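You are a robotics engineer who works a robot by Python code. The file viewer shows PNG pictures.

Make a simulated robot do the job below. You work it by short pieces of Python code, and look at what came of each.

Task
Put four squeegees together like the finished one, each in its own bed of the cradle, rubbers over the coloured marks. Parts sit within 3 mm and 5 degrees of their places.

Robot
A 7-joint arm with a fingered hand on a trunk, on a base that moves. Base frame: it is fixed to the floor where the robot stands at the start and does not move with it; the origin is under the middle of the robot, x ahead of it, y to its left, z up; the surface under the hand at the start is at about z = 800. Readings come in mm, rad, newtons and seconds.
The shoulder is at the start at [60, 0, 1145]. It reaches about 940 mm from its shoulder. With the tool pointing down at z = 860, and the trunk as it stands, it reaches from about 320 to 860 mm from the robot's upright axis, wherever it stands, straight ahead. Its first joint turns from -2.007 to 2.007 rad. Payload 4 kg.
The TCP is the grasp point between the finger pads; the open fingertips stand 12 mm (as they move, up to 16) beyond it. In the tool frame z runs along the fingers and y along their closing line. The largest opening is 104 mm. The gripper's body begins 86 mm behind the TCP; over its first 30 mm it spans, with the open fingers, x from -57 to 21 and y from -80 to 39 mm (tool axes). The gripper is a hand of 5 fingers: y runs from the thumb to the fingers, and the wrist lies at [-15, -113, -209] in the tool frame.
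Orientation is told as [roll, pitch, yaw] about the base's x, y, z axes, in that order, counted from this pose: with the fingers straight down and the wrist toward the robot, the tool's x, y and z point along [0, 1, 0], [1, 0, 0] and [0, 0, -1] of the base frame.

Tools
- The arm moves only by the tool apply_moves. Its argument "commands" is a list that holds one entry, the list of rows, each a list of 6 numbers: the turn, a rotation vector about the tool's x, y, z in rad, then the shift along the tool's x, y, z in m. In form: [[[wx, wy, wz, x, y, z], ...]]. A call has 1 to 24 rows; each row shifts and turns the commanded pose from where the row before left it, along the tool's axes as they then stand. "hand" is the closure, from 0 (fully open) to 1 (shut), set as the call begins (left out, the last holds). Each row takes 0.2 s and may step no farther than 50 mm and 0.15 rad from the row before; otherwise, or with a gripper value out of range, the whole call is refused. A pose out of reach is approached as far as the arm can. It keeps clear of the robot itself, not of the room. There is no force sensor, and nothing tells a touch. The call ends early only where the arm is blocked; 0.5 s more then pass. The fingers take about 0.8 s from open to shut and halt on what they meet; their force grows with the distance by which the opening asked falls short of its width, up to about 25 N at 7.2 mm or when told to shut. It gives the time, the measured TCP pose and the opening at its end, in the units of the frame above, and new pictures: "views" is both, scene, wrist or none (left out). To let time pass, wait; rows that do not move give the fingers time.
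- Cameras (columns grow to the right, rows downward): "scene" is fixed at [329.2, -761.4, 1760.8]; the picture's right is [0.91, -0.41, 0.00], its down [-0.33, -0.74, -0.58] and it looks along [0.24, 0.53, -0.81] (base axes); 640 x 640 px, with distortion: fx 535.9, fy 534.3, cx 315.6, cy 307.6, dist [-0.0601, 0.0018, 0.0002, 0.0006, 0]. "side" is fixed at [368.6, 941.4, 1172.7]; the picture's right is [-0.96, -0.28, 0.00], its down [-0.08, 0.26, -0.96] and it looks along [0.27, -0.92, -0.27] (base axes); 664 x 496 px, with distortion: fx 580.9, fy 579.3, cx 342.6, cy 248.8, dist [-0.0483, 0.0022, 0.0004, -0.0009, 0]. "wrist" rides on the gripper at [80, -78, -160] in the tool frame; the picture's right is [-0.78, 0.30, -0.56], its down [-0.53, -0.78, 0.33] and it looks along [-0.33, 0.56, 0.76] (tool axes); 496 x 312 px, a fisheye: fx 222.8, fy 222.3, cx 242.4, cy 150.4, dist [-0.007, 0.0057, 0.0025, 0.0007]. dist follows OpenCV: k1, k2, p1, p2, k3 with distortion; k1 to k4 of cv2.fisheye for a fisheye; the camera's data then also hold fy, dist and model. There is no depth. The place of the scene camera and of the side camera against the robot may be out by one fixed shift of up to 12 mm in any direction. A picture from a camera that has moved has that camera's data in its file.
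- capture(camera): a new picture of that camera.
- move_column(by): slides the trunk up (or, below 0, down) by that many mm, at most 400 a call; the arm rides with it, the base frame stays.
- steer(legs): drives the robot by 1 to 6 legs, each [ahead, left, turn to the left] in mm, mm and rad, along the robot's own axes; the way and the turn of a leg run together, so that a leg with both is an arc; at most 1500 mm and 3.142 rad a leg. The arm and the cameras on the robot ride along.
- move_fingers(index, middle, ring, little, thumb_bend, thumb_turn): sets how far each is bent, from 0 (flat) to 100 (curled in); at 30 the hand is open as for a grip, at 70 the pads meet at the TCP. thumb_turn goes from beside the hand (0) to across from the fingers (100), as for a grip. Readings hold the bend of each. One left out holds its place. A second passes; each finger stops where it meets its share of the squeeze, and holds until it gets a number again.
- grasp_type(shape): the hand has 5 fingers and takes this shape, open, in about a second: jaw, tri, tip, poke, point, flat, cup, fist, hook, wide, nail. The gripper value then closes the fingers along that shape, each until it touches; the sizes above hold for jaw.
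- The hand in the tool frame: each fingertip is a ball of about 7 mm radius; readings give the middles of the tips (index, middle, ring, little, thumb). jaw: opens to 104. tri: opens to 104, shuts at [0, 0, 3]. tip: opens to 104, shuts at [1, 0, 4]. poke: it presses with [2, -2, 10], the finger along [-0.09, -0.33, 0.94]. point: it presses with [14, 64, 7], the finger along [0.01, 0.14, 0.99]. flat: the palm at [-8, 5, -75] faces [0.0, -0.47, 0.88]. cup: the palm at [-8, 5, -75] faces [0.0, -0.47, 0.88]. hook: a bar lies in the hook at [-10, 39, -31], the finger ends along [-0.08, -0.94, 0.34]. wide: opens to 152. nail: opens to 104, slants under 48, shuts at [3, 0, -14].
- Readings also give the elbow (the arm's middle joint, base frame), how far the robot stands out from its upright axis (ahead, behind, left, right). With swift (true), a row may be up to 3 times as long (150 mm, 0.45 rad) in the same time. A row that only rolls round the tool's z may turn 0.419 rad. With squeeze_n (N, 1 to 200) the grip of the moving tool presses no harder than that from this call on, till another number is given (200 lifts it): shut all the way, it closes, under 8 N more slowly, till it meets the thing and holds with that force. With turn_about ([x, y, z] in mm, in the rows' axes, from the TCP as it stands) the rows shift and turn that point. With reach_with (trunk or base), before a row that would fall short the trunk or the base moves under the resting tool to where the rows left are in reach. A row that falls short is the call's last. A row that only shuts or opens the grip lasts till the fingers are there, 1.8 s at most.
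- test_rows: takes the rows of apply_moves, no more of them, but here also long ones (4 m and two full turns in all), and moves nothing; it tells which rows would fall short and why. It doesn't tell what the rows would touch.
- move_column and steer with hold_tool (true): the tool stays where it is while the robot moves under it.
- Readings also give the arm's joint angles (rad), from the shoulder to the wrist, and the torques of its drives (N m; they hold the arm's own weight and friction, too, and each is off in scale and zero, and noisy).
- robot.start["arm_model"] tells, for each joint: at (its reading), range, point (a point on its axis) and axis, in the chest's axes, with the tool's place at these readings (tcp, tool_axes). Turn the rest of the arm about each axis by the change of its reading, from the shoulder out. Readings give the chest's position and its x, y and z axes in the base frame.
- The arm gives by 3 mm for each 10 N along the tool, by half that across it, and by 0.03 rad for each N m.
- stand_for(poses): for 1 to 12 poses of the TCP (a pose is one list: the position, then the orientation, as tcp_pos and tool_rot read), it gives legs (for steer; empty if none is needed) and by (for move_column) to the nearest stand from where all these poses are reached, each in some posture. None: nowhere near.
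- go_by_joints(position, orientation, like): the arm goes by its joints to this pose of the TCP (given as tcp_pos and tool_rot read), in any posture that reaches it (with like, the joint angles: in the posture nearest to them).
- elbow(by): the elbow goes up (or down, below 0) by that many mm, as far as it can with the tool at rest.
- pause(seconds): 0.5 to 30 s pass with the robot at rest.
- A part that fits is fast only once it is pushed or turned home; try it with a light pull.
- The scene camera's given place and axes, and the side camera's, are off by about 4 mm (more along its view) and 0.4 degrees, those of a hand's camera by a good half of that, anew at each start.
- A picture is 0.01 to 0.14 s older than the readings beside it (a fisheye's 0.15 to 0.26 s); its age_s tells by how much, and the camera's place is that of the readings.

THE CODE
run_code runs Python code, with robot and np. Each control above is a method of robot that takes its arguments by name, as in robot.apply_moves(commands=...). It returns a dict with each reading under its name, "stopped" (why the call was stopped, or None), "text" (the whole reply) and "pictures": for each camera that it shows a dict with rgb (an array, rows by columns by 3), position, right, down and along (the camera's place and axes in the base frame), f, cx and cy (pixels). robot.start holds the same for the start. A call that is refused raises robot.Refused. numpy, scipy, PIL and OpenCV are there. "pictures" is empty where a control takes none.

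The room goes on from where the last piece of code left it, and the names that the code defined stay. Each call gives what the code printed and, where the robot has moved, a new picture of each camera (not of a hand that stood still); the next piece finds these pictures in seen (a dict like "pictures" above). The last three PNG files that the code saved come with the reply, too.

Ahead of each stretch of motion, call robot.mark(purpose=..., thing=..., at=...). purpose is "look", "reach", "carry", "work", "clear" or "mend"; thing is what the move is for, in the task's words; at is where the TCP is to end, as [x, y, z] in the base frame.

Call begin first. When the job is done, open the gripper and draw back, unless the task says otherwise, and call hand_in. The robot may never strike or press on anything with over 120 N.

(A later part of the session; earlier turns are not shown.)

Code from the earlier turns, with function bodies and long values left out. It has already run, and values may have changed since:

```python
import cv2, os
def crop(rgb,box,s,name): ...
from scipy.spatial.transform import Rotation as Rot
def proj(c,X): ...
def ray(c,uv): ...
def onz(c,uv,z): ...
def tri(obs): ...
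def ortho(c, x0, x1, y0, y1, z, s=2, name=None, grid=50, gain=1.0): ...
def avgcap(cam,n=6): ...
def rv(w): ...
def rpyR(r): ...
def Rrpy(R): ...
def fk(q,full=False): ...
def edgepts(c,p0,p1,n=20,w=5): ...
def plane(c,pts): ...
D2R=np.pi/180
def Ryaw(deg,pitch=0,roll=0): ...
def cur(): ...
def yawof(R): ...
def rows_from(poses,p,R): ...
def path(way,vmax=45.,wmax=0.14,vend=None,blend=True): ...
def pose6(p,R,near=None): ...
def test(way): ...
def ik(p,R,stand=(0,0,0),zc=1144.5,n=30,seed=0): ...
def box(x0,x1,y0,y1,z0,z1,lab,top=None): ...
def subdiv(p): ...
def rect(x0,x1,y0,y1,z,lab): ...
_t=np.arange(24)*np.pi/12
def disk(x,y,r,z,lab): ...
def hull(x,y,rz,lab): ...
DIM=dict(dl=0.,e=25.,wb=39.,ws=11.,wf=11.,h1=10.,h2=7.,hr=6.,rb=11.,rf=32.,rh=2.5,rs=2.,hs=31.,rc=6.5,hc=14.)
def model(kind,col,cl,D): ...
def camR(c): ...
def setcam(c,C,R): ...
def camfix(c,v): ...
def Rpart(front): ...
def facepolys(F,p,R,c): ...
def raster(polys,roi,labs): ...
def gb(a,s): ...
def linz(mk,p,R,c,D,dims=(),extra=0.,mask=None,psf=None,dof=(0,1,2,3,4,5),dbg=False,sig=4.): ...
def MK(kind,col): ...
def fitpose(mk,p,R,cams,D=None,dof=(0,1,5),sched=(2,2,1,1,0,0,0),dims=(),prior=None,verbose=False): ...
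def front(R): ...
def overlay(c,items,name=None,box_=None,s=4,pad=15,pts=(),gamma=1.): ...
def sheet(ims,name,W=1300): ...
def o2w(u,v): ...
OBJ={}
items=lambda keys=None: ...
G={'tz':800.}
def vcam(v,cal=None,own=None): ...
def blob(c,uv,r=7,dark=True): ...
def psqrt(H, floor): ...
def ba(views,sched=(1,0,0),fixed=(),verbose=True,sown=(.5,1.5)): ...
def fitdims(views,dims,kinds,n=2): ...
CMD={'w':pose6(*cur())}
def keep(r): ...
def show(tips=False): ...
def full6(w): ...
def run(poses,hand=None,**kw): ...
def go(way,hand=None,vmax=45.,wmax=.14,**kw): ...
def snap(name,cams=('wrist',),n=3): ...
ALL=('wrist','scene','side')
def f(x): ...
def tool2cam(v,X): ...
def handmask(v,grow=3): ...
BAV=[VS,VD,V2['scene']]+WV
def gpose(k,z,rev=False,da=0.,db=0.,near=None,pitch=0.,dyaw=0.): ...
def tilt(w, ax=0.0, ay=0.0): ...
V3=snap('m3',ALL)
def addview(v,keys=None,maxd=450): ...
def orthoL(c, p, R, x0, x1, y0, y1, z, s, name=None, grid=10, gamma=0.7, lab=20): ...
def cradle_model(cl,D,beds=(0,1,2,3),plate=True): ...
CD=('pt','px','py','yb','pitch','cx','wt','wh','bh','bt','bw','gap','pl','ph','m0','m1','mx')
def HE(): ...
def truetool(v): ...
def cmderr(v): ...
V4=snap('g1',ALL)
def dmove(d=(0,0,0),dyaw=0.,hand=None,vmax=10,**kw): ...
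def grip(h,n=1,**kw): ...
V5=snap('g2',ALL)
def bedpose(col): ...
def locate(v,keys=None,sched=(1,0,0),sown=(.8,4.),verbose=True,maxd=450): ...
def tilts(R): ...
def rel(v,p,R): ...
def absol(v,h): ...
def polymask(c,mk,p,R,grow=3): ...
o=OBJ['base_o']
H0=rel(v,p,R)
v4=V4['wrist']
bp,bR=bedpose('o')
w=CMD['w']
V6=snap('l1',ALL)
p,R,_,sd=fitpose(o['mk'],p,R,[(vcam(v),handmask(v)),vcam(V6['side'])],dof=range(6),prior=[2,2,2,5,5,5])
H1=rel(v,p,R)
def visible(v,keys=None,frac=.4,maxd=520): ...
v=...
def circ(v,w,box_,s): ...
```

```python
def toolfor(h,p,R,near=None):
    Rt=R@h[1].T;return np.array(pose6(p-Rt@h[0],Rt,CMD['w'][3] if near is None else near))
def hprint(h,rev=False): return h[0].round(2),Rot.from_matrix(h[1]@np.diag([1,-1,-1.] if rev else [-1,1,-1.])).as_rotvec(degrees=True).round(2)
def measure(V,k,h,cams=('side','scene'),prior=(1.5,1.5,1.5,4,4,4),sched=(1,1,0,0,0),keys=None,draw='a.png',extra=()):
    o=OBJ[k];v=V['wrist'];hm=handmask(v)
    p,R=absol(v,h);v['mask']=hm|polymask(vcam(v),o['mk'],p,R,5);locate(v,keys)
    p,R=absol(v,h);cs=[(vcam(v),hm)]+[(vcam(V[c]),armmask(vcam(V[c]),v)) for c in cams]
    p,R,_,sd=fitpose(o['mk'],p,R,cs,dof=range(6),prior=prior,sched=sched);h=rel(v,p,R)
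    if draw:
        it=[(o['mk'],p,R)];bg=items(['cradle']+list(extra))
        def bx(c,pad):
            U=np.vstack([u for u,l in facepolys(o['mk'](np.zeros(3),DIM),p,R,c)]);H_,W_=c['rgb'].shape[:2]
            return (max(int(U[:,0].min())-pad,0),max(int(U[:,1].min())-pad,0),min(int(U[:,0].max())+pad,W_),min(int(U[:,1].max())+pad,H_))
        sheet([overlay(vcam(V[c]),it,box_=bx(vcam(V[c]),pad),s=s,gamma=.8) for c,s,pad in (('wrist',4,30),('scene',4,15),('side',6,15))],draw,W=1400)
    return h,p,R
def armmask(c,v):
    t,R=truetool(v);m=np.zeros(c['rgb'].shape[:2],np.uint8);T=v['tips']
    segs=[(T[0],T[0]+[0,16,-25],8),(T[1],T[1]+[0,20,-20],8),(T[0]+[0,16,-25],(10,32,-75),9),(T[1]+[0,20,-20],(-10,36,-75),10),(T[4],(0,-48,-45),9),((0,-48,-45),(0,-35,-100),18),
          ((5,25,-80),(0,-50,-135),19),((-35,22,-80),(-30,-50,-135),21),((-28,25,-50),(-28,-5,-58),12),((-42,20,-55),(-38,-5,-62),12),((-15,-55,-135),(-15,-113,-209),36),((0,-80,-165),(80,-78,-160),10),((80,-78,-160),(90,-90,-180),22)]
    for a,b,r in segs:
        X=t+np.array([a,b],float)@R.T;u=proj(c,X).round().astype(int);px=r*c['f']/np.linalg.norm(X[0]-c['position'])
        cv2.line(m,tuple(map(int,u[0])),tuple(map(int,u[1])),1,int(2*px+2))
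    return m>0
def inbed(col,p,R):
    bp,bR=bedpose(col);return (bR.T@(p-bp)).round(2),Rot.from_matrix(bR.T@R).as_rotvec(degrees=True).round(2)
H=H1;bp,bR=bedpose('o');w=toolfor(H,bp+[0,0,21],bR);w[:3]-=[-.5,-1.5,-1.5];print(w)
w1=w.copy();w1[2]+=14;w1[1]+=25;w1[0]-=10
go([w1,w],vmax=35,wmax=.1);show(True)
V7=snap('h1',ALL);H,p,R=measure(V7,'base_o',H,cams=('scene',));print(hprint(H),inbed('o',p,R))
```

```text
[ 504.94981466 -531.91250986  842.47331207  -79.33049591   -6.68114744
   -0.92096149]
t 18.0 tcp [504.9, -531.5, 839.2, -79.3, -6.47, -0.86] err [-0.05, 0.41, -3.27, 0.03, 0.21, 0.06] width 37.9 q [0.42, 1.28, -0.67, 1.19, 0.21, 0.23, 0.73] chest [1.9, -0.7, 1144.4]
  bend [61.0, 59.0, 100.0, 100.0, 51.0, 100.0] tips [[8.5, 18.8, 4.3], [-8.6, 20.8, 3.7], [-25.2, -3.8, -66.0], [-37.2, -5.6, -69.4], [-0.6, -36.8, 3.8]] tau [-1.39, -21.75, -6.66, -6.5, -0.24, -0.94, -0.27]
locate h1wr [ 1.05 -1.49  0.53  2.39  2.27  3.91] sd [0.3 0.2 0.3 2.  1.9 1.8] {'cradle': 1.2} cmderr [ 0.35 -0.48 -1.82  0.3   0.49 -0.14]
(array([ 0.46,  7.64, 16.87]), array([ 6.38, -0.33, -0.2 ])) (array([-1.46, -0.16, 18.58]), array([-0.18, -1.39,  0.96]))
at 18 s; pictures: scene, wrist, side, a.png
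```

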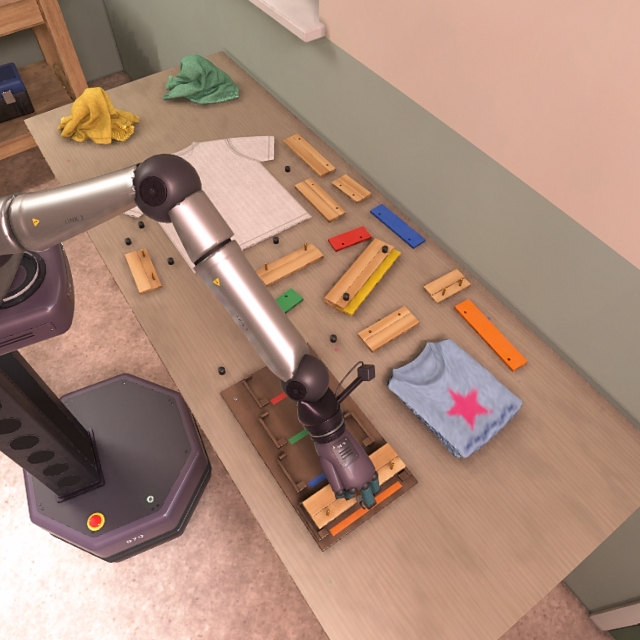

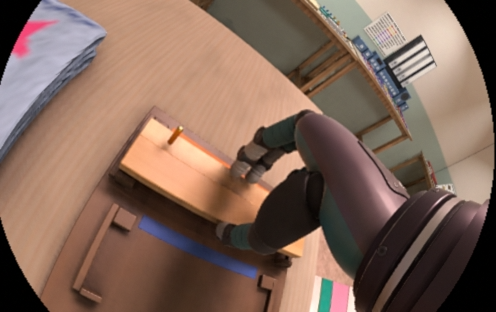

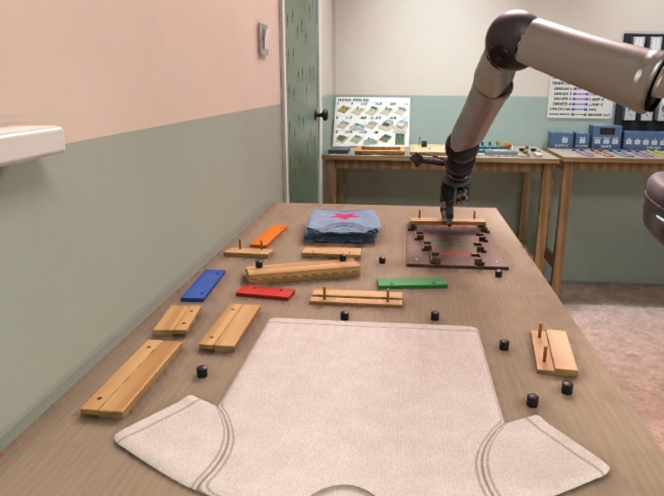

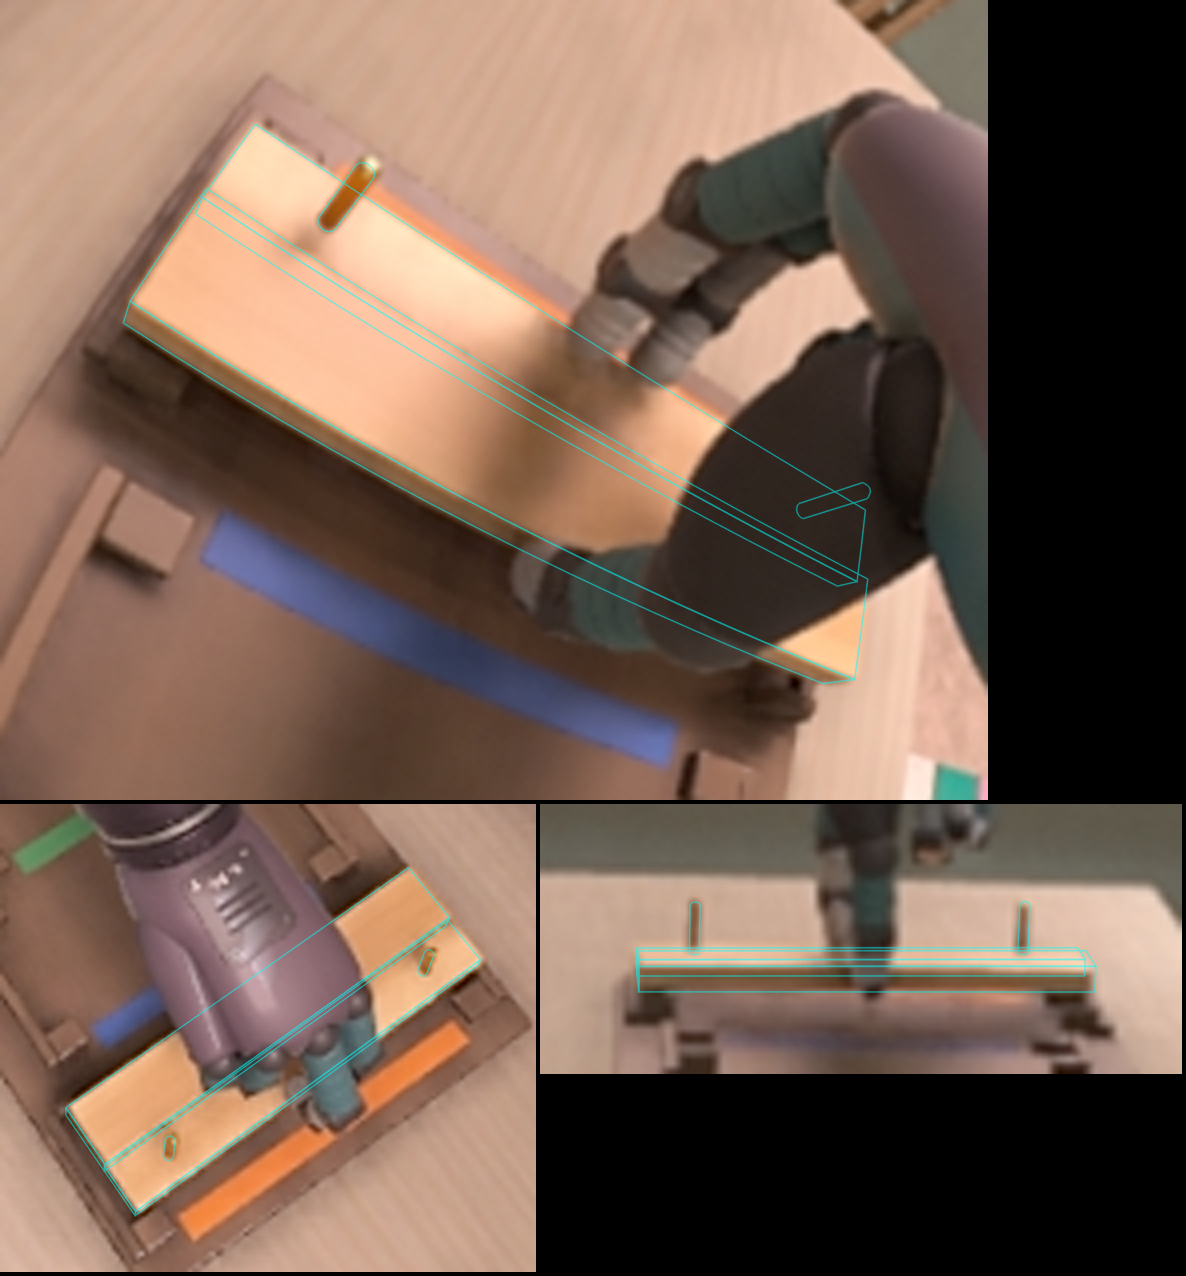

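```python
LIB3=r'''
def skew(a): return np.array([[0,-a[2],a[1]],[a[2],0,-a[0]],[-a[1],a[0],0]])
def rest_keys(): return [k for k,o in OBJ.items() if not o.get('old') and not o.get('held')]
def occ(c,k,poses,grow=2):
    """pixels of thing k hidden by higher things"""
    m=np.zeros(c['rgb'].shape[:2],bool);p,R=poses[k];near=250 if k=='cradle' else 110
    for j,(q,Q) in poses.items():
        if j!=k and q[2]>p[2]+1 and np.linalg.norm((q-p)[:2])<near and j!='cradle': m|=polymask(c,OBJ[j]['mk'],q,Q,grow)
    return m
def joint(V,held=None,h=None,free={},cams=('scene','side'),sched=(1,0,0,0),hp=(.7,.7,.7,2,2,2),sown=(1.,4.),maxd=380,keys=None,verbose=True,fl=(1.,1.6,2.)):
    """wrist pose + held thing (prior: its pose h in the hand) + free resting things {key: prior sd of x,y,z,rx,ry,rz}"""
    v=V['wrist'];hm=handmask(v);v['mask']=hm
    rk=rest_keys() if keys is None else keys
    poses={k:(OBJ[k]['p'],OBJ[k]['R']) for k in rk}
    var=list(free)
    if held: poses[held]=absol(v,h);var=[held]+var
    for k in free: poses[k]=(OBJ[k]['p'],OBJ[k]['R'])
    p0=dict(poses);n=6+6*len(var);pr=1/np.array([sown[0]]*3+[sown[1]]*3)**2
    vis=visible(v,[k for k in poses if k!=held],maxd=maxd,frac=.25)
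    for ex in sched:
        c=vcam(v);M=[]
        for cam,f_ in zip(('wrist','scene','side'),fl):
            if cam!='wrist' and cam not in cams: continue
            cc=c if cam=='wrist' else vcam(V[cam]);am=hm if cam=='wrist' else armmask(cc,v)|V[cam].get('xmask',False)
            for k in (vis+([held] if held else []) if cam=='wrist' else var):
                p,R=poses[k];r=linz(OBJ[k]['mk'],p,R,cc,DIM,(),ex,am|occ(cc,k,poses))
                if r is None: continue
                d=np.linalg.solve(r[0]+np.eye(6)*1e-2,r[1])*1.1;L=psqrt(r[0],np.full(6,.17*f_*(1 if k in var else OBJ[k].get('unc',1))));J=np.zeros((6,n))
                if cam=='wrist': J[:3,:3]=-np.eye(3);J[:3,3:6]=skew(p-v['tcp'])/1000;J[3:,3:6]=-np.eye(3)/10
                if k in var: i=6+6*var.index(k);J[:,i:i+6]=np.eye(6)
                M.append((cam[:2]+':'+k,L@J,L@d))
        H0=np.zeros((n,n));g0=np.zeros(n);H0[:6,:6]=np.diag(pr);g0[:6]=-pr*v['own']
        for i,k in enumerate(var):
            p,R=poses[k];q,Q=absol(v,h) if k==held else p0[k];J=np.zeros((6,n));J[:,6+6*i:12+6*i]=np.eye(6)
            if k==held: J[:3,:3]=-np.eye(3);J[:3,3:6]=skew(p-v['tcp'])/1000;J[3:,3:6]=-np.eye(3)/10
            W=1/np.array(hp if k==held else free[k],float);b=np.r_[q-p,100*Rot.from_matrix(Q@R.T).as_rotvec()]*W;A=J*W[:,None];H0+=A.T@A;g0+=A.T@b
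        w=np.ones(len(M))
        for it in range(4):
            Ht=H0+sum(wi*A.T@A for wi,(k,A,b) in zip(w,M));dx=np.linalg.solve(Ht,g0+sum(wi*A.T@b for wi,(k,A,b) in zip(w,M)))
            es=[np.linalg.norm(A@dx-b) for k,A,b in M];w=1/(1+np.array(es)**2/16)
        v['own']=v['own']+dx[:6]
        for i,k in enumerate(var): d=dx[6+6*i:12+6*i];poses[k]=(poses[k][0]+d[:3],rv(d[3:]/100)@poses[k][1])
    sd=np.sqrt(np.diag(np.linalg.inv(Ht)));V['poses']=poses;v['objs']=vis
    if verbose:
        print('own',v['own'].round(1),'cmderr',cmderr(v).round(2),{k:round(float(e),1) for (k,_,_),e in zip(M,es)},'last step',np.abs(dx[6:] if var else dx).max().round(2))
    return poses
def draw(V,keys,name='a.png',focus=None,cams=(('wrist',4,25),('scene',4,15),('side',6,15)),gamma=.8):
    P_=V['poses'];it=[(OBJ[k]['mk'],)+P_[k] for k in keys];f=focus or keys[0];ims=[]
    for cam,s,pad in cams:
        c=vcam(V[cam]);U=np.vstack([u for u,l in facepolys(OBJ[f]['mk'](np.zeros(3),DIM),*P_[f],c)]);H_,W_=c['rgb'].shape[:2]
        ims.append(overlay(c,it,box_=(max(int(U[:,0].min())-pad,0),max(int(U[:,1].min())-pad,0),min(int(U[:,0].max())+pad,W_),min(int(U[:,1].max())+pad,H_)),s=s,gamma=gamma))
    sheet(ims,name,W=1400)
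'''
exec(LIB3)
v=V7['wrist'];v['mask']=handmask(v)|polymask(vcam(v),o['mk'],p,R,4);v['objs']=['cradle'];BAV.append(v)
fitdims(BAV,CD,('cradle',),n=1);OBJ['cradle']['dz']=DIM['pt']
ba(BAV,sched=(0,),sown=(.8,3.5));HT,HR=HE()
for cams in ((),('scene',),('side',),('scene','side')):
    Ps=joint(V7,'base_o',H1,cams=cams,hp=(1.5,1.5,1.5,3,3,3));H=rel(V7['wrist'],*Ps['base_o']);print(cams,hprint(H),inbed('o',*Ps['base_o']))
draw(V7,['base_o','cradle'],cams=(('wrist',5,45),))
```

```text
{'pt': (6.6, 0.05), 'px': (105.15, 0.03), 'py': (180.2, 0.05), 'yb': (-172.41, 0.07), 'pitch': (89.26, 0.03), 'cx': (0.97, 0.03), 'wt': (4.68, 0.05), 'wh': (7.54, 0.06), 'bh': (14.84, 0.05), 'bt': (5.06, 0.08), 'bw': (15.7, 0.04), 'gap': (53.55, 0.08), 'pl': (13.34, 0.07), 'ph': (7.84, 0.07), 'm0': (60.78, 0.08), 'm1': (72.78, 0.08), 'mx': (19.32, 0.07)}
scene [-3.27  2.45 -9.94  1.04 -1.13  1.  ] [1.3 1.5 1.8 0.5 0.9 1.2]
side [ 6.72 -2.76  7.28 -5.44  5.43 -0.84] [1.3 2.1 0.9 0.3 1.4 0.5]
wrist [-0.46  0.33  1.69 -3.65 -2.26 -4.36] [1.3 0.9 1.7 1.6 1.6 1.7]
tz 799.13 2.14 cost 131.9 n 67
bad: [('D0', 'top_o', 6.1), ('D0', 'cap_4', 4.4), ('m3wr', 'cap_7', 4.7)]
own [ 0.6 -1.6 -1.1  1.6  8.2 -0.7] cmderr [-0.7  -0.02 -3.73  0.06  0.53 -0.47] {'wr:cradle': 1.4, 'wr:base_o': 0.2} last step 0.25
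() (array([ 1.03,  8.53, 16.71]), array([ 6.86,  0.17, -0.36])) (array([-2.23,  0.45, 17.29]), array([-0.71, -1.23,  0.99]))
own [ 0.4 -1.4 -1.8 -9.5 -4.3 -0.5] cmderr [-0.92  0.24 -4.49  0.   -0.23  0.12] {'wr:cradle': 1.6, 'wr:base_o': 1.0, 'sc:base_o': 2.4} last step 0.51
('scene',) (array([ 1.14,  8.42, 16.6 ]), array([ 6.99,  0.21, -0.33])) (array([-2.34,  0.24, 16.77]), array([-0.08, -0.6 ,  0.96]))
own [  0.3  -1.4  -1.5 -12.1  -5.9  -0.3] cmderr [-0.96  0.19 -4.14  0.01 -0.39  0.19] {'wr:cradle': 1.2, 'wr:base_o': 0.9, 'si:base_o': 2.1} last step 0.26
('side',) (array([ 1.08,  8.57, 16.65]), array([ 6.95,  0.19, -0.34])) (array([-2.25,  0.48, 17.12]), array([ 0.12, -0.56,  0.99]))
own [  0.3  -1.3  -1.4 -13.8  -6.8  -0.5] cmderr [-0.99  0.3  -4.04 -0.01 -0.49  0.22] {'wr:cradle': 1.4, 'wr:base_o': 1.2, 'sc:base_o': 1.3, 'si:base_o': 2.5} last step 0.23
('scene', 'side') (array([ 1.14,  8.45, 16.56]), array([ 6.95,  0.2 , -0.28])) (array([-2.3 ,  0.26, 17.31]), array([ 0.23, -0.51,  0.92]))
at 18 s; pictures: a.png
```

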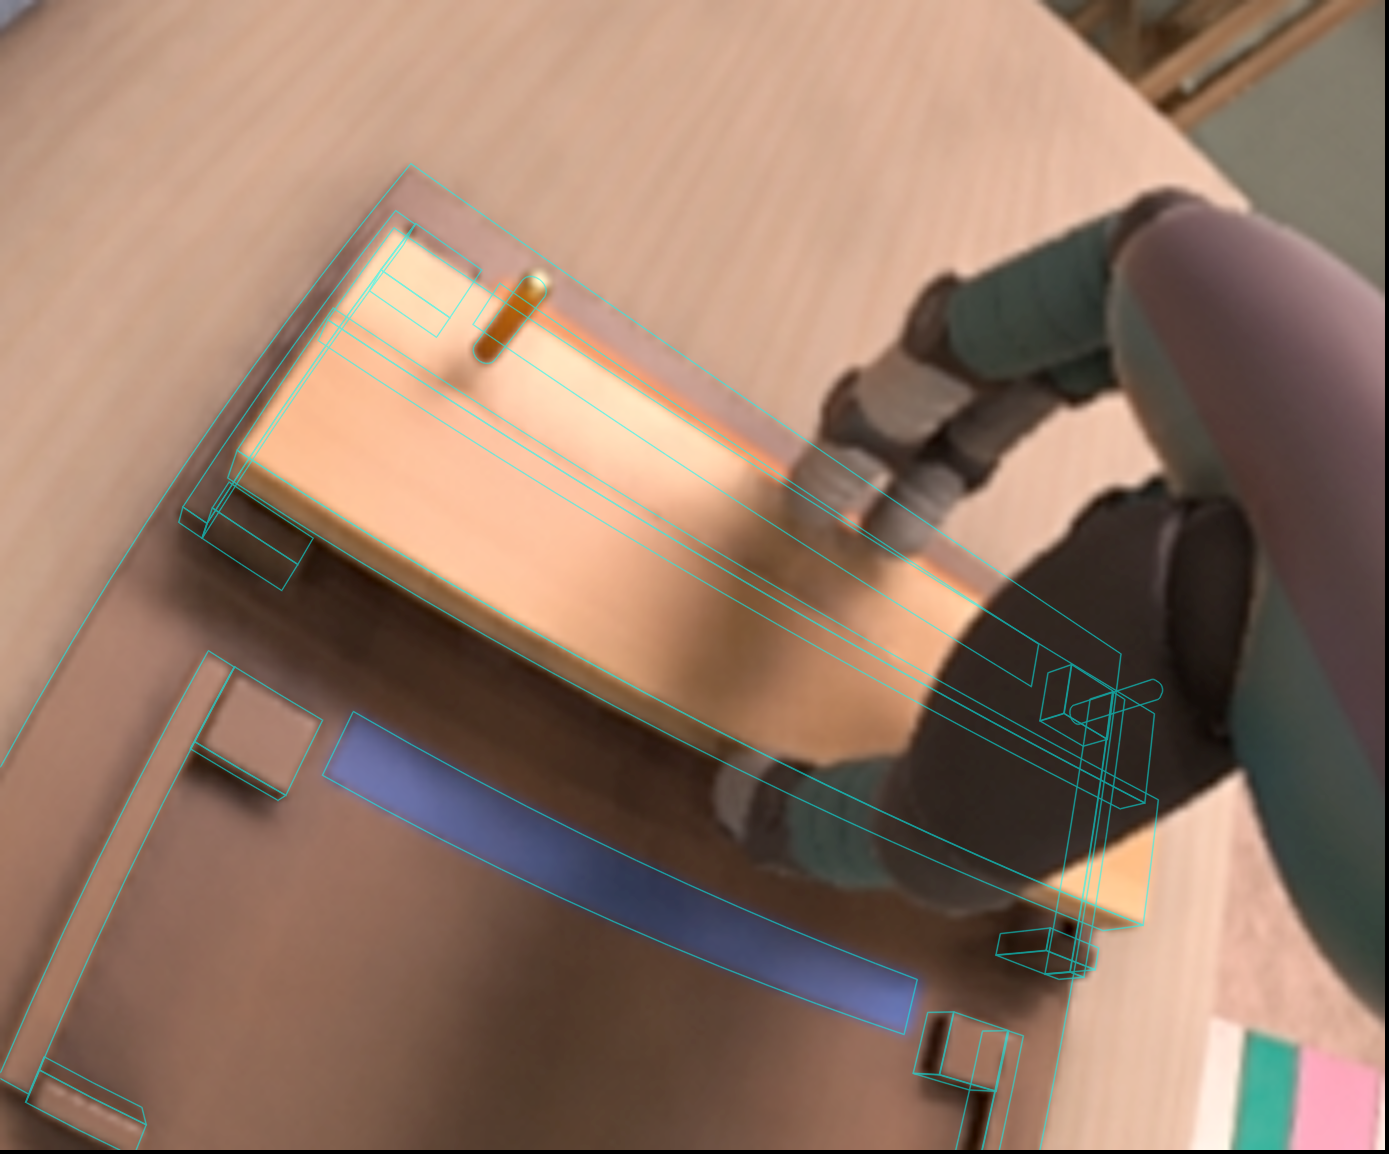

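```python
DIM['hs']=30.7
def corrected(p,R,pt,Rt,tiltgain=1.):
    """command pose that takes the held thing from (p,R) to (pt,Rt)"""
    d=Rot.from_matrix(Rt@R.T).as_rotvec();d[:2]*=tiltgain;Q=rv(d);w=CMD['w']
    return np.array(pose6(pt+Q@(np.array(w[:3])-p),Q@Ryaw(*w[3:]),w[3]))
p,R=Ps['base_o'];bp,bR=bedpose('o')
w=corrected(p,R,bp+[0,0,16.5],bR);w2=w.copy();w2[2]-=6.5
go([w,w2],vmax=6,wmax=.02);show()
V8=snap('h2',ALL);Ps=joint(V8,'base_o',H);H=rel(V8['wrist'],*Ps['base_o']);print(hprint(H),inbed('o',*Ps['base_o']))
draw(V8,['base_o'])
```

```text
t 20.0 tcp [502.1, -532.9, 830.3, -80.33, -6.25, -0.34] err [-0.53, -0.77, -4.9, -0.02, 0.21, 0.06] width 37.2 q [0.42, 1.3, -0.67, 1.19, 0.22, 0.22, 0.74] chest [1.9, -0.7, 1144.4]
own [ 0.3  1.3 -0.6 -2.1  0.4 -3.6] cmderr [-1.02  1.45 -4.23 -0.21  0.07  0.13] {'wr:cradle': 1.5, 'wr:base_o': 2.5, 'sc:base_o': 2.5, 'si:base_o': 3.3} last step 0.33
(array([ 0.4 ,  9.22, 17.98]), array([ 6.39, -3.35, -0.21])) (array([ 0.69, -0.35,  8.4 ]), array([-0.03, -3.63, -0.48]))
at 20 s; pictures: scene, wrist, side, a.png
```

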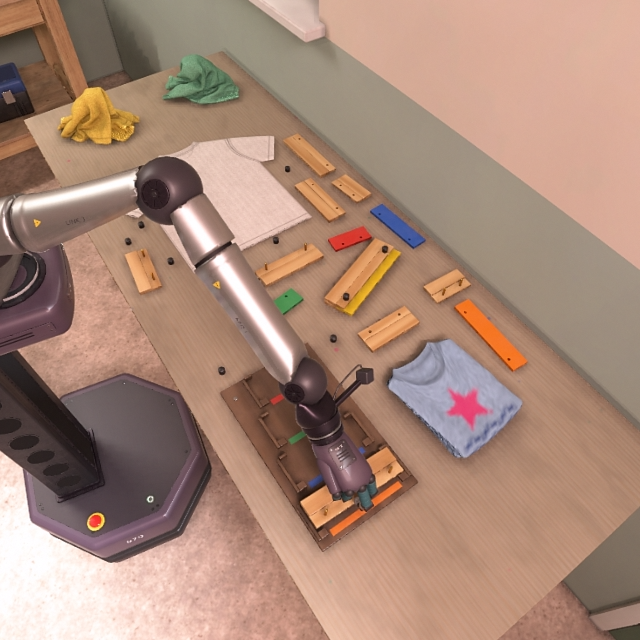

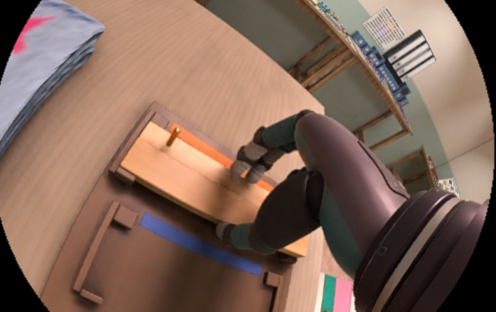

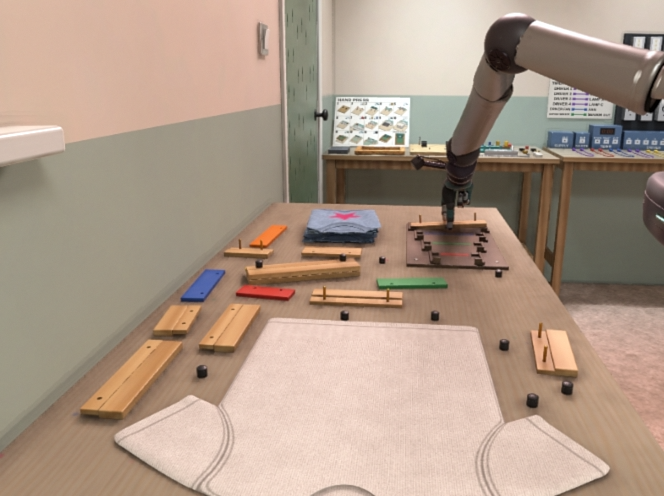

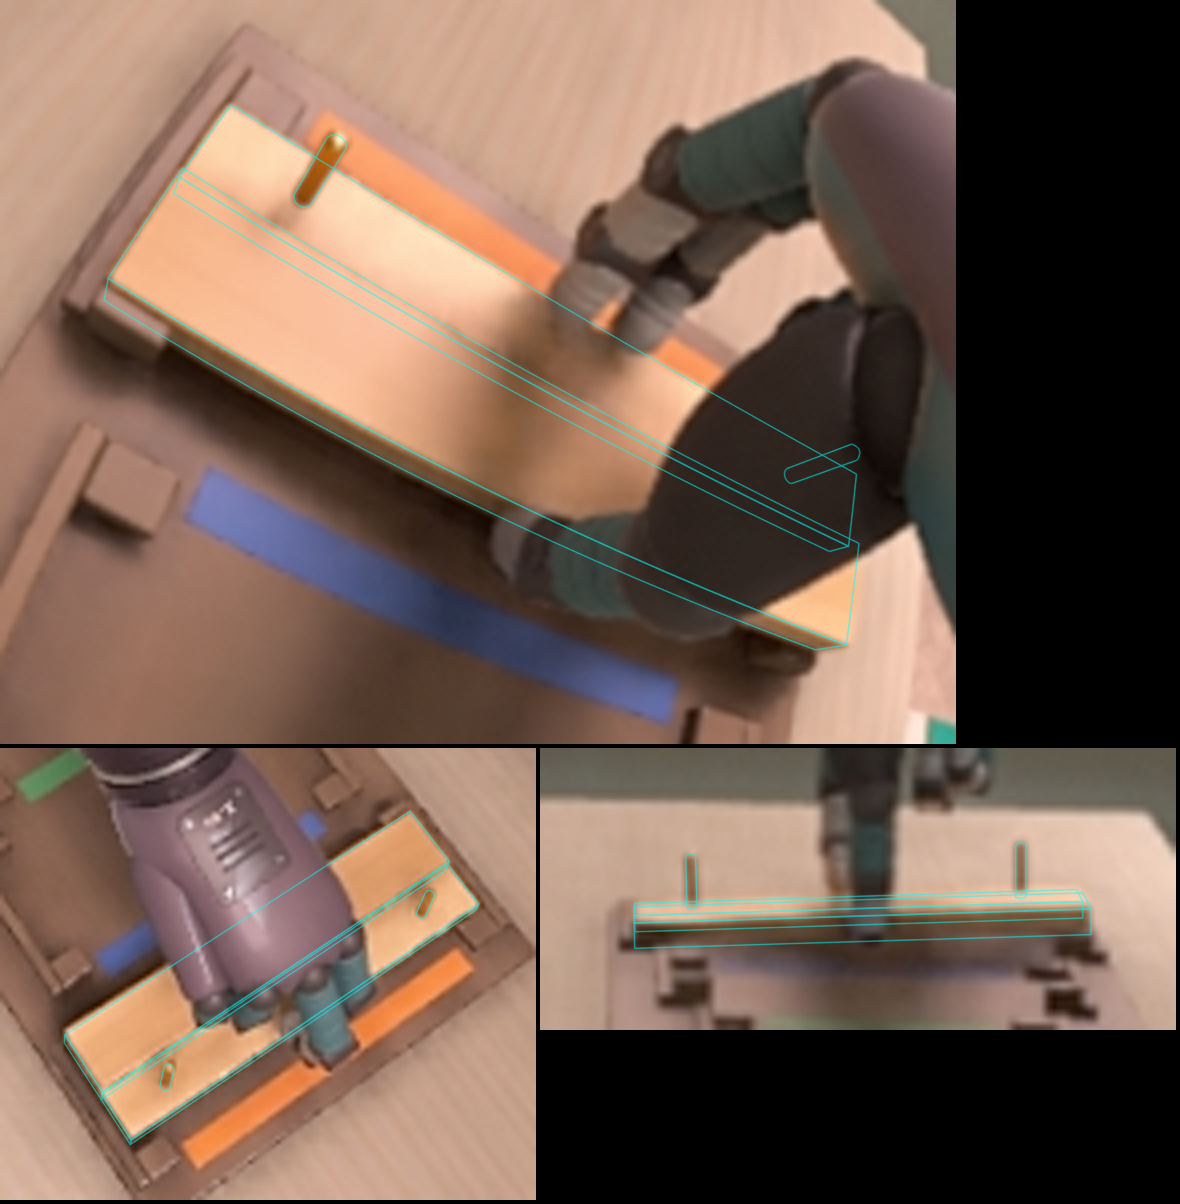

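```python
def nudge(col,dx=0,dy=0,dz=0,dyaw=0,about=None,n=2,hand=None,**kw):
    bp,bR=bedpose(col);w=CMD['w'];Q=rv([0,0,dyaw*D2R]);a=bp if about is None else about;p0=np.array(w[:3]);R0=Ryaw(*w[3:])
    p1=a+Q@(p0-a)+bR@[dx,dy,dz]
    return run([(p0+(p1-p0)*t,rv([0,0,dyaw*D2R*t])@R0) for t in np.arange(1,n+1)/n],hand,**kw)
nudge('o',-.6,.9,0,.8);show(True)
V9=snap('h3',ALL);Ps=joint(V9,'base_o',H,hp=(1,1,1.5,4,4,3),sched=(2,1,1,0,0));H=rel(V9['wrist'],*Ps['base_o']);print(hprint(H),inbed('o',*Ps['base_o']))
draw(V9,['base_o'])
```

```text
t 20.7 tcp [502.5, -532.5, 831.2, -79.64, -6.25, -0.46] err [-0.75, 0.44, -4.0, -0.14, 0.21, -0.05] width 37.2 q [0.43, 1.29, -0.66, 1.19, 0.21, 0.21, 0.73] chest [1.9, -0.7, 1144.4]
  bend [60.0, 59.0, 100.0, 100.0, 51.0, 100.0] tips [[8.5, 18.8, 4.3], [-9.5, 21.7, 4.0], [-25.2, -3.8, -66.0], [-37.2, -5.6, -69.4], [1.2, -37.3, 3.4]] tau [-0.68, -21.88, -6.28, -6.55, -0.35, -1.07, -0.32]
own [ 0.1  0.7 -0.7 -2.7 -4.9 -4.5] cmderr [-1.52  2.08 -5.33 -0.37  0.18  0.27] {'wr:cradle': 1.4, 'wr:base_o': 2.6, 'sc:base_o': 3.3, 'si:base_o': 3.3} last step 0.37
(array([ 0.87,  9.07, 17.83]), array([ 6.5 , -4.6 ,  0.55])) (array([-0.03, -0.34,  7.41]), array([-0.23, -4.69, -0.64]))
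at 21 s; pictures: scene, wrist, side, a.png
```

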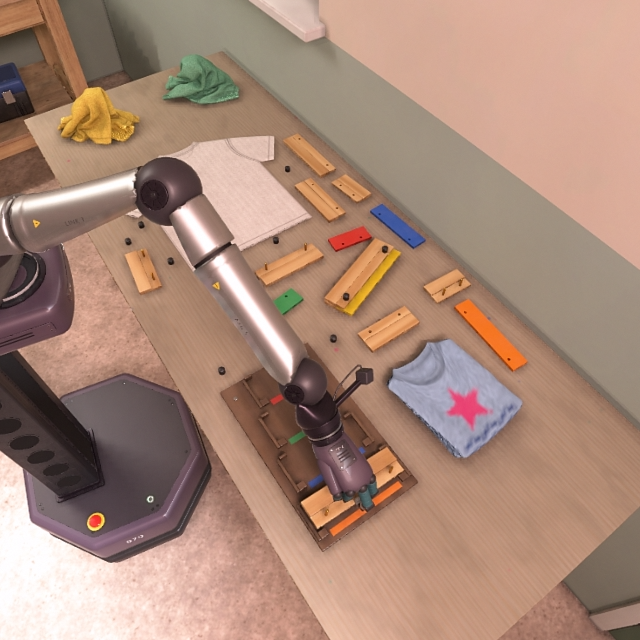

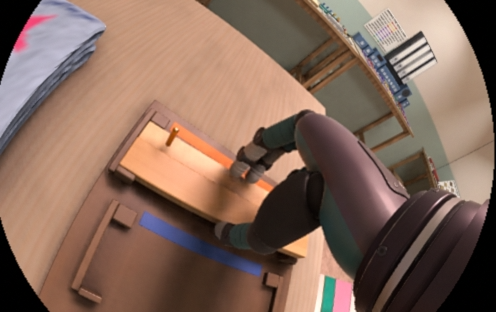

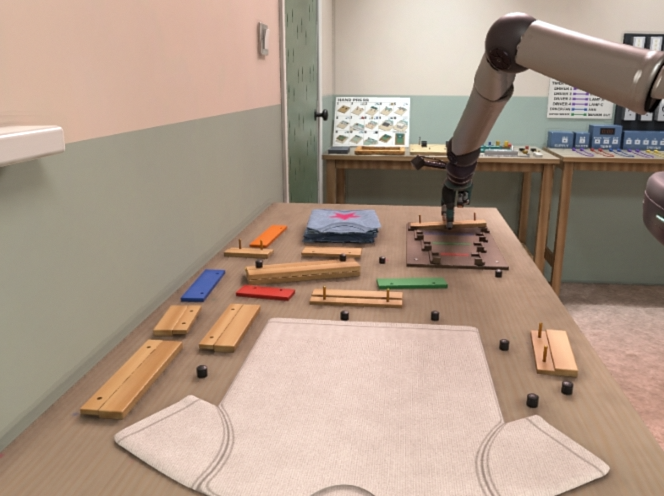

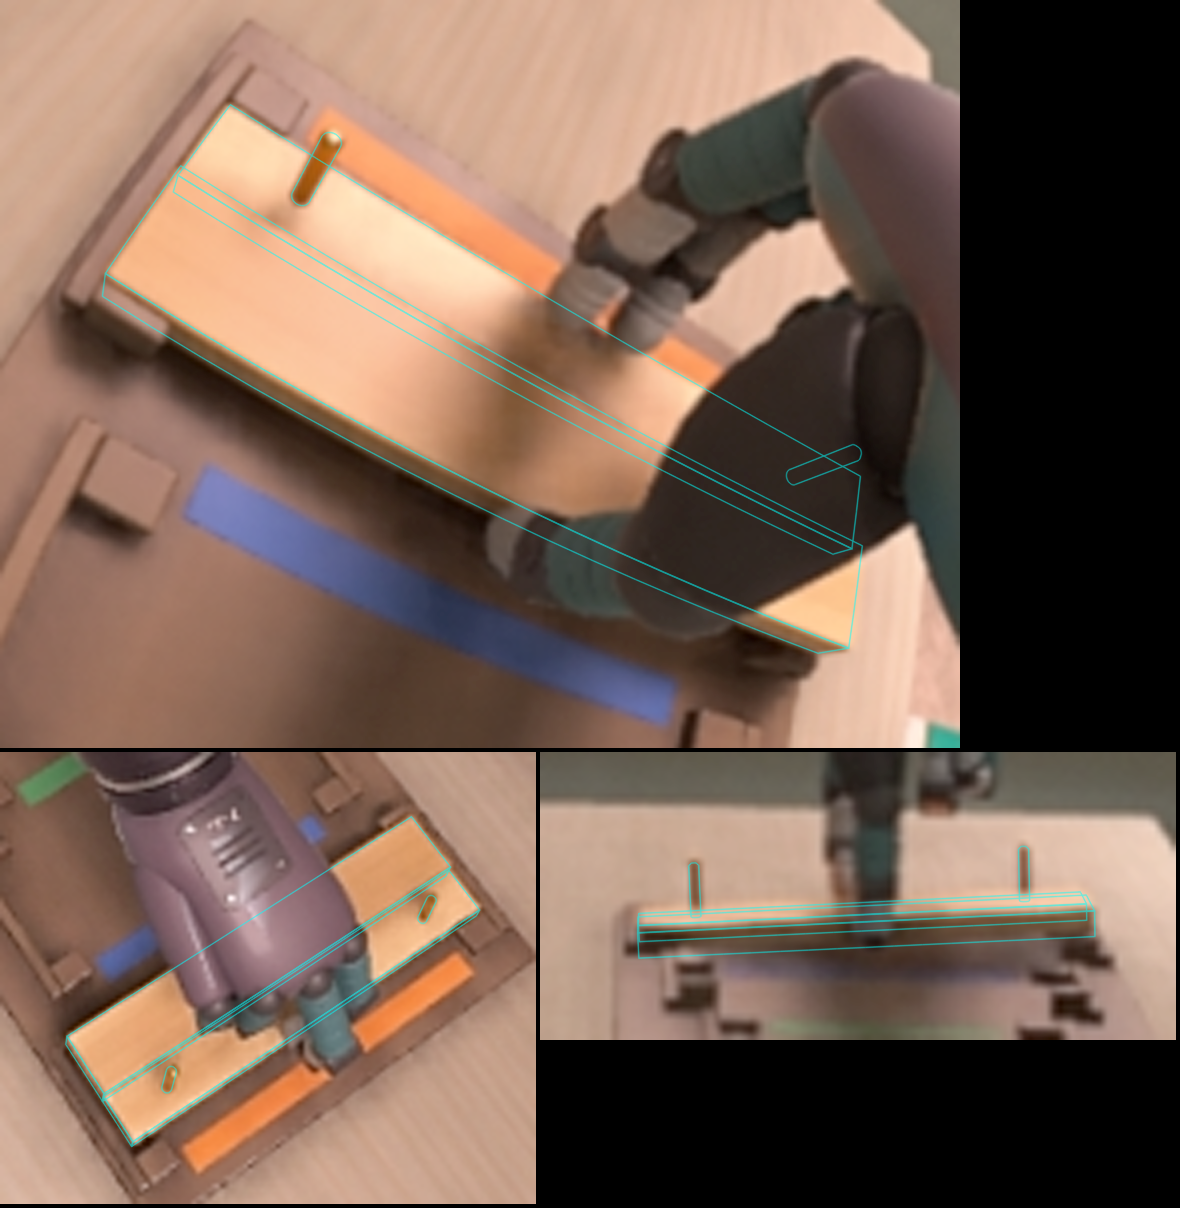

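```python
nudge('o',0,2.0,0,.6);show(True)
V10=snap('h4',ALL);Ps=joint(V10,'base_o',H,hp=(1,1,2,5,6,3),sched=(2,1,1,0,0));H=rel(V10['wrist'],*Ps['base_o']);print(hprint(H),inbed('o',*Ps['base_o']))
draw(V10,['base_o'])
```

```text
t 21.4 tcp [502.6, -534.1, 832.1, -78.95, -6.13, -0.57] err [-0.9, 0.83, -3.1, -0.05, 0.33, -0.17] width 37.6 q [0.44, 1.29, -0.65, 1.18, 0.21, 0.21, 0.71] chest [1.8, -0.8, 1144.4]
  bend [61.0, 59.0, 100.0, 100.0, 53.0, 100.0] tips [[8.5, 18.8, 4.3], [-7.9, 22.1, 4.0], [-25.2, -3.8, -66.0], [-37.2, -5.6, -69.4], [-0.1, -37.5, 3.4]] tau [-0.79, -21.91, -5.87, -7.01, -0.34, -1.09, -0.37]
own [ 1.2  2.  -1.5 -4.  -4.7 -5. ] cmderr [-1.27  3.14 -4.35 -0.51  0.07  0.01] {'wr:cradle': 2.4, 'wr:base_o': 2.2, 'sc:base_o': 2.7, 'si:base_o': 2.4} last step 0.2
(array([ 0.76,  9.14, 17.94]), array([ 6.89, -3.89,  0.07])) (array([-0.27,  0.75,  8.3 ]), array([-0.48, -4.28,  0.3 ]))
at 21 s; pictures: scene, wrist, side, a.png
```

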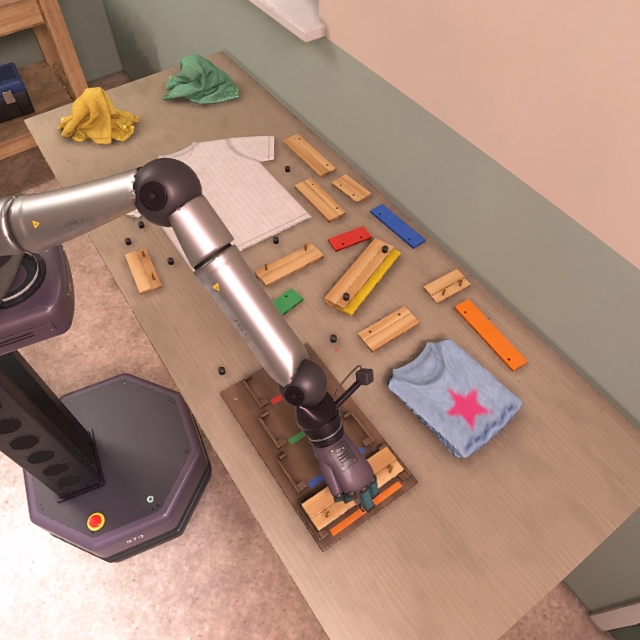

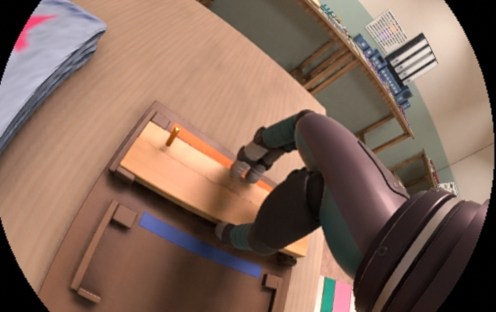

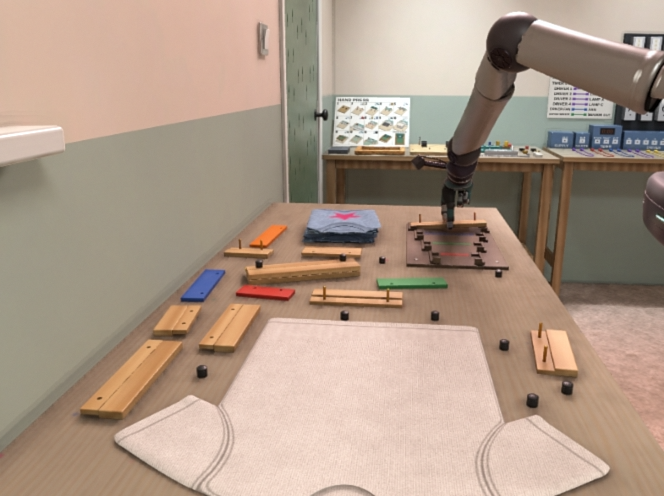

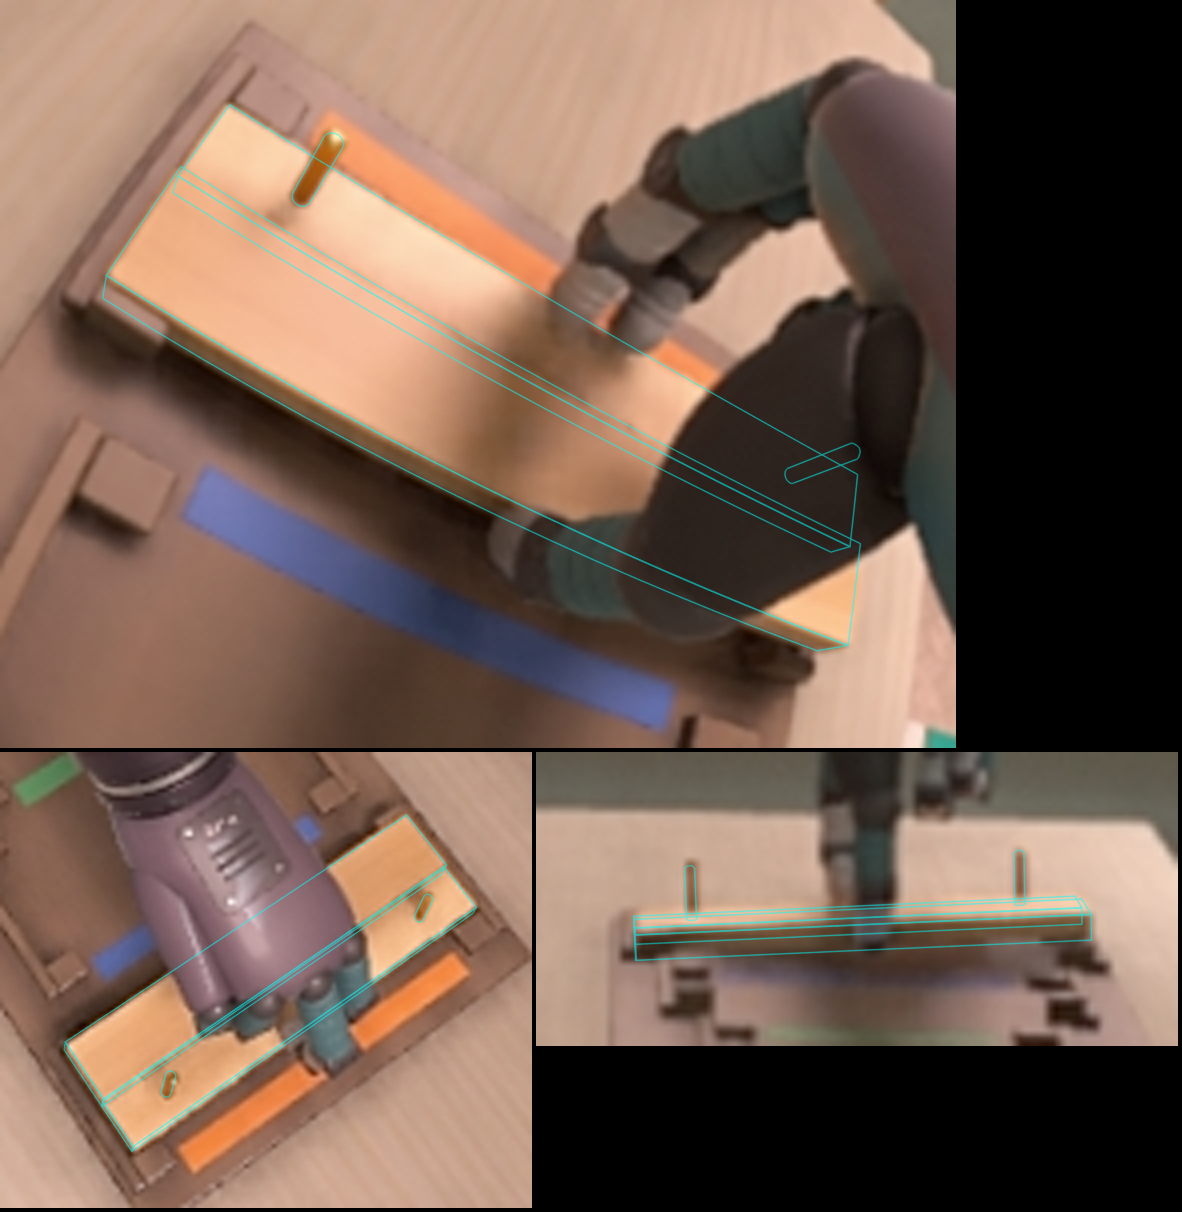

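```python
def nudges(col,steps,about=None,hand=None,**kw):
    bp,bR=bedpose(col);w=CMD['w'];a=bp if about is None else about;p0=np.array(w[:3]);R0=Ryaw(*w[3:]);ps=[]
    for s in steps:
        s=list(s)+[0]*(4-len(s));Q=rv([0,0,s[3]*D2R]);ps.append((a+Q@(p0-a)+bR@np.array(s[:3],float),Q@R0))
    return run(ps,hand,**kw)
nudges('o',[(0,0,-1.5),(0,0,-3),(0,-1.3,-4,-.2),(0,-2,-5.5,-.3),(0,-2,-7,-.3)]);show(True)
V11=snap('h5',ALL);Ps=joint(V11,'base_o',(H[0],rv([0,3.*D2R,0])@H[1]),hp=(1,1,2,5,6,3),sched=(2,2,1,1,0,0));H=rel(V11['wrist'],*Ps['base_o']);print(hprint(H),inbed('o',*Ps['base_o']))
draw(V11,['base_o'])
```

```text
t 22.7 tcp [502.4, -532.6, 825.1, -79.13, -6.19, -0.52] err [-0.79, 0.35, -3.1, 0.08, 0.27, -0.11] width 37.7 q [0.43, 1.31, -0.65, 1.18, 0.21, 0.2, 0.72] chest [1.8, -0.8, 1144.4]
  bend [60.0, 59.0, 100.0, 100.0, 54.0, 100.0] tips [[8.5, 18.8, 4.3], [-7.9, 22.1, 4.0], [-25.2, -3.8, -66.0], [-37.2, -5.6, -69.4], [-0.1, -37.5, 3.4]] tau [-2.46, -21.04, -5.67, -7.15, -0.19, -1.13, -0.31]
own [-0.2  0.8  0.4 -3.  -4.2  0.1] cmderr [-1.45  1.73 -3.16 -0.    0.06  0.16] {'wr:cradle': 1.4, 'wr:base_o': 3.8, 'sc:base_o': 2.7, 'si:base_o': 2.3} last step 0.57
(array([ 1.07,  9.23, 17.62]), array([ 6.91, -1.58,  0.61])) (array([-0.28,  0.16,  2.81]), array([-0.5 , -1.8 ,  0.11]))
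at 23 s; pictures: scene, wrist, side, a.png
```

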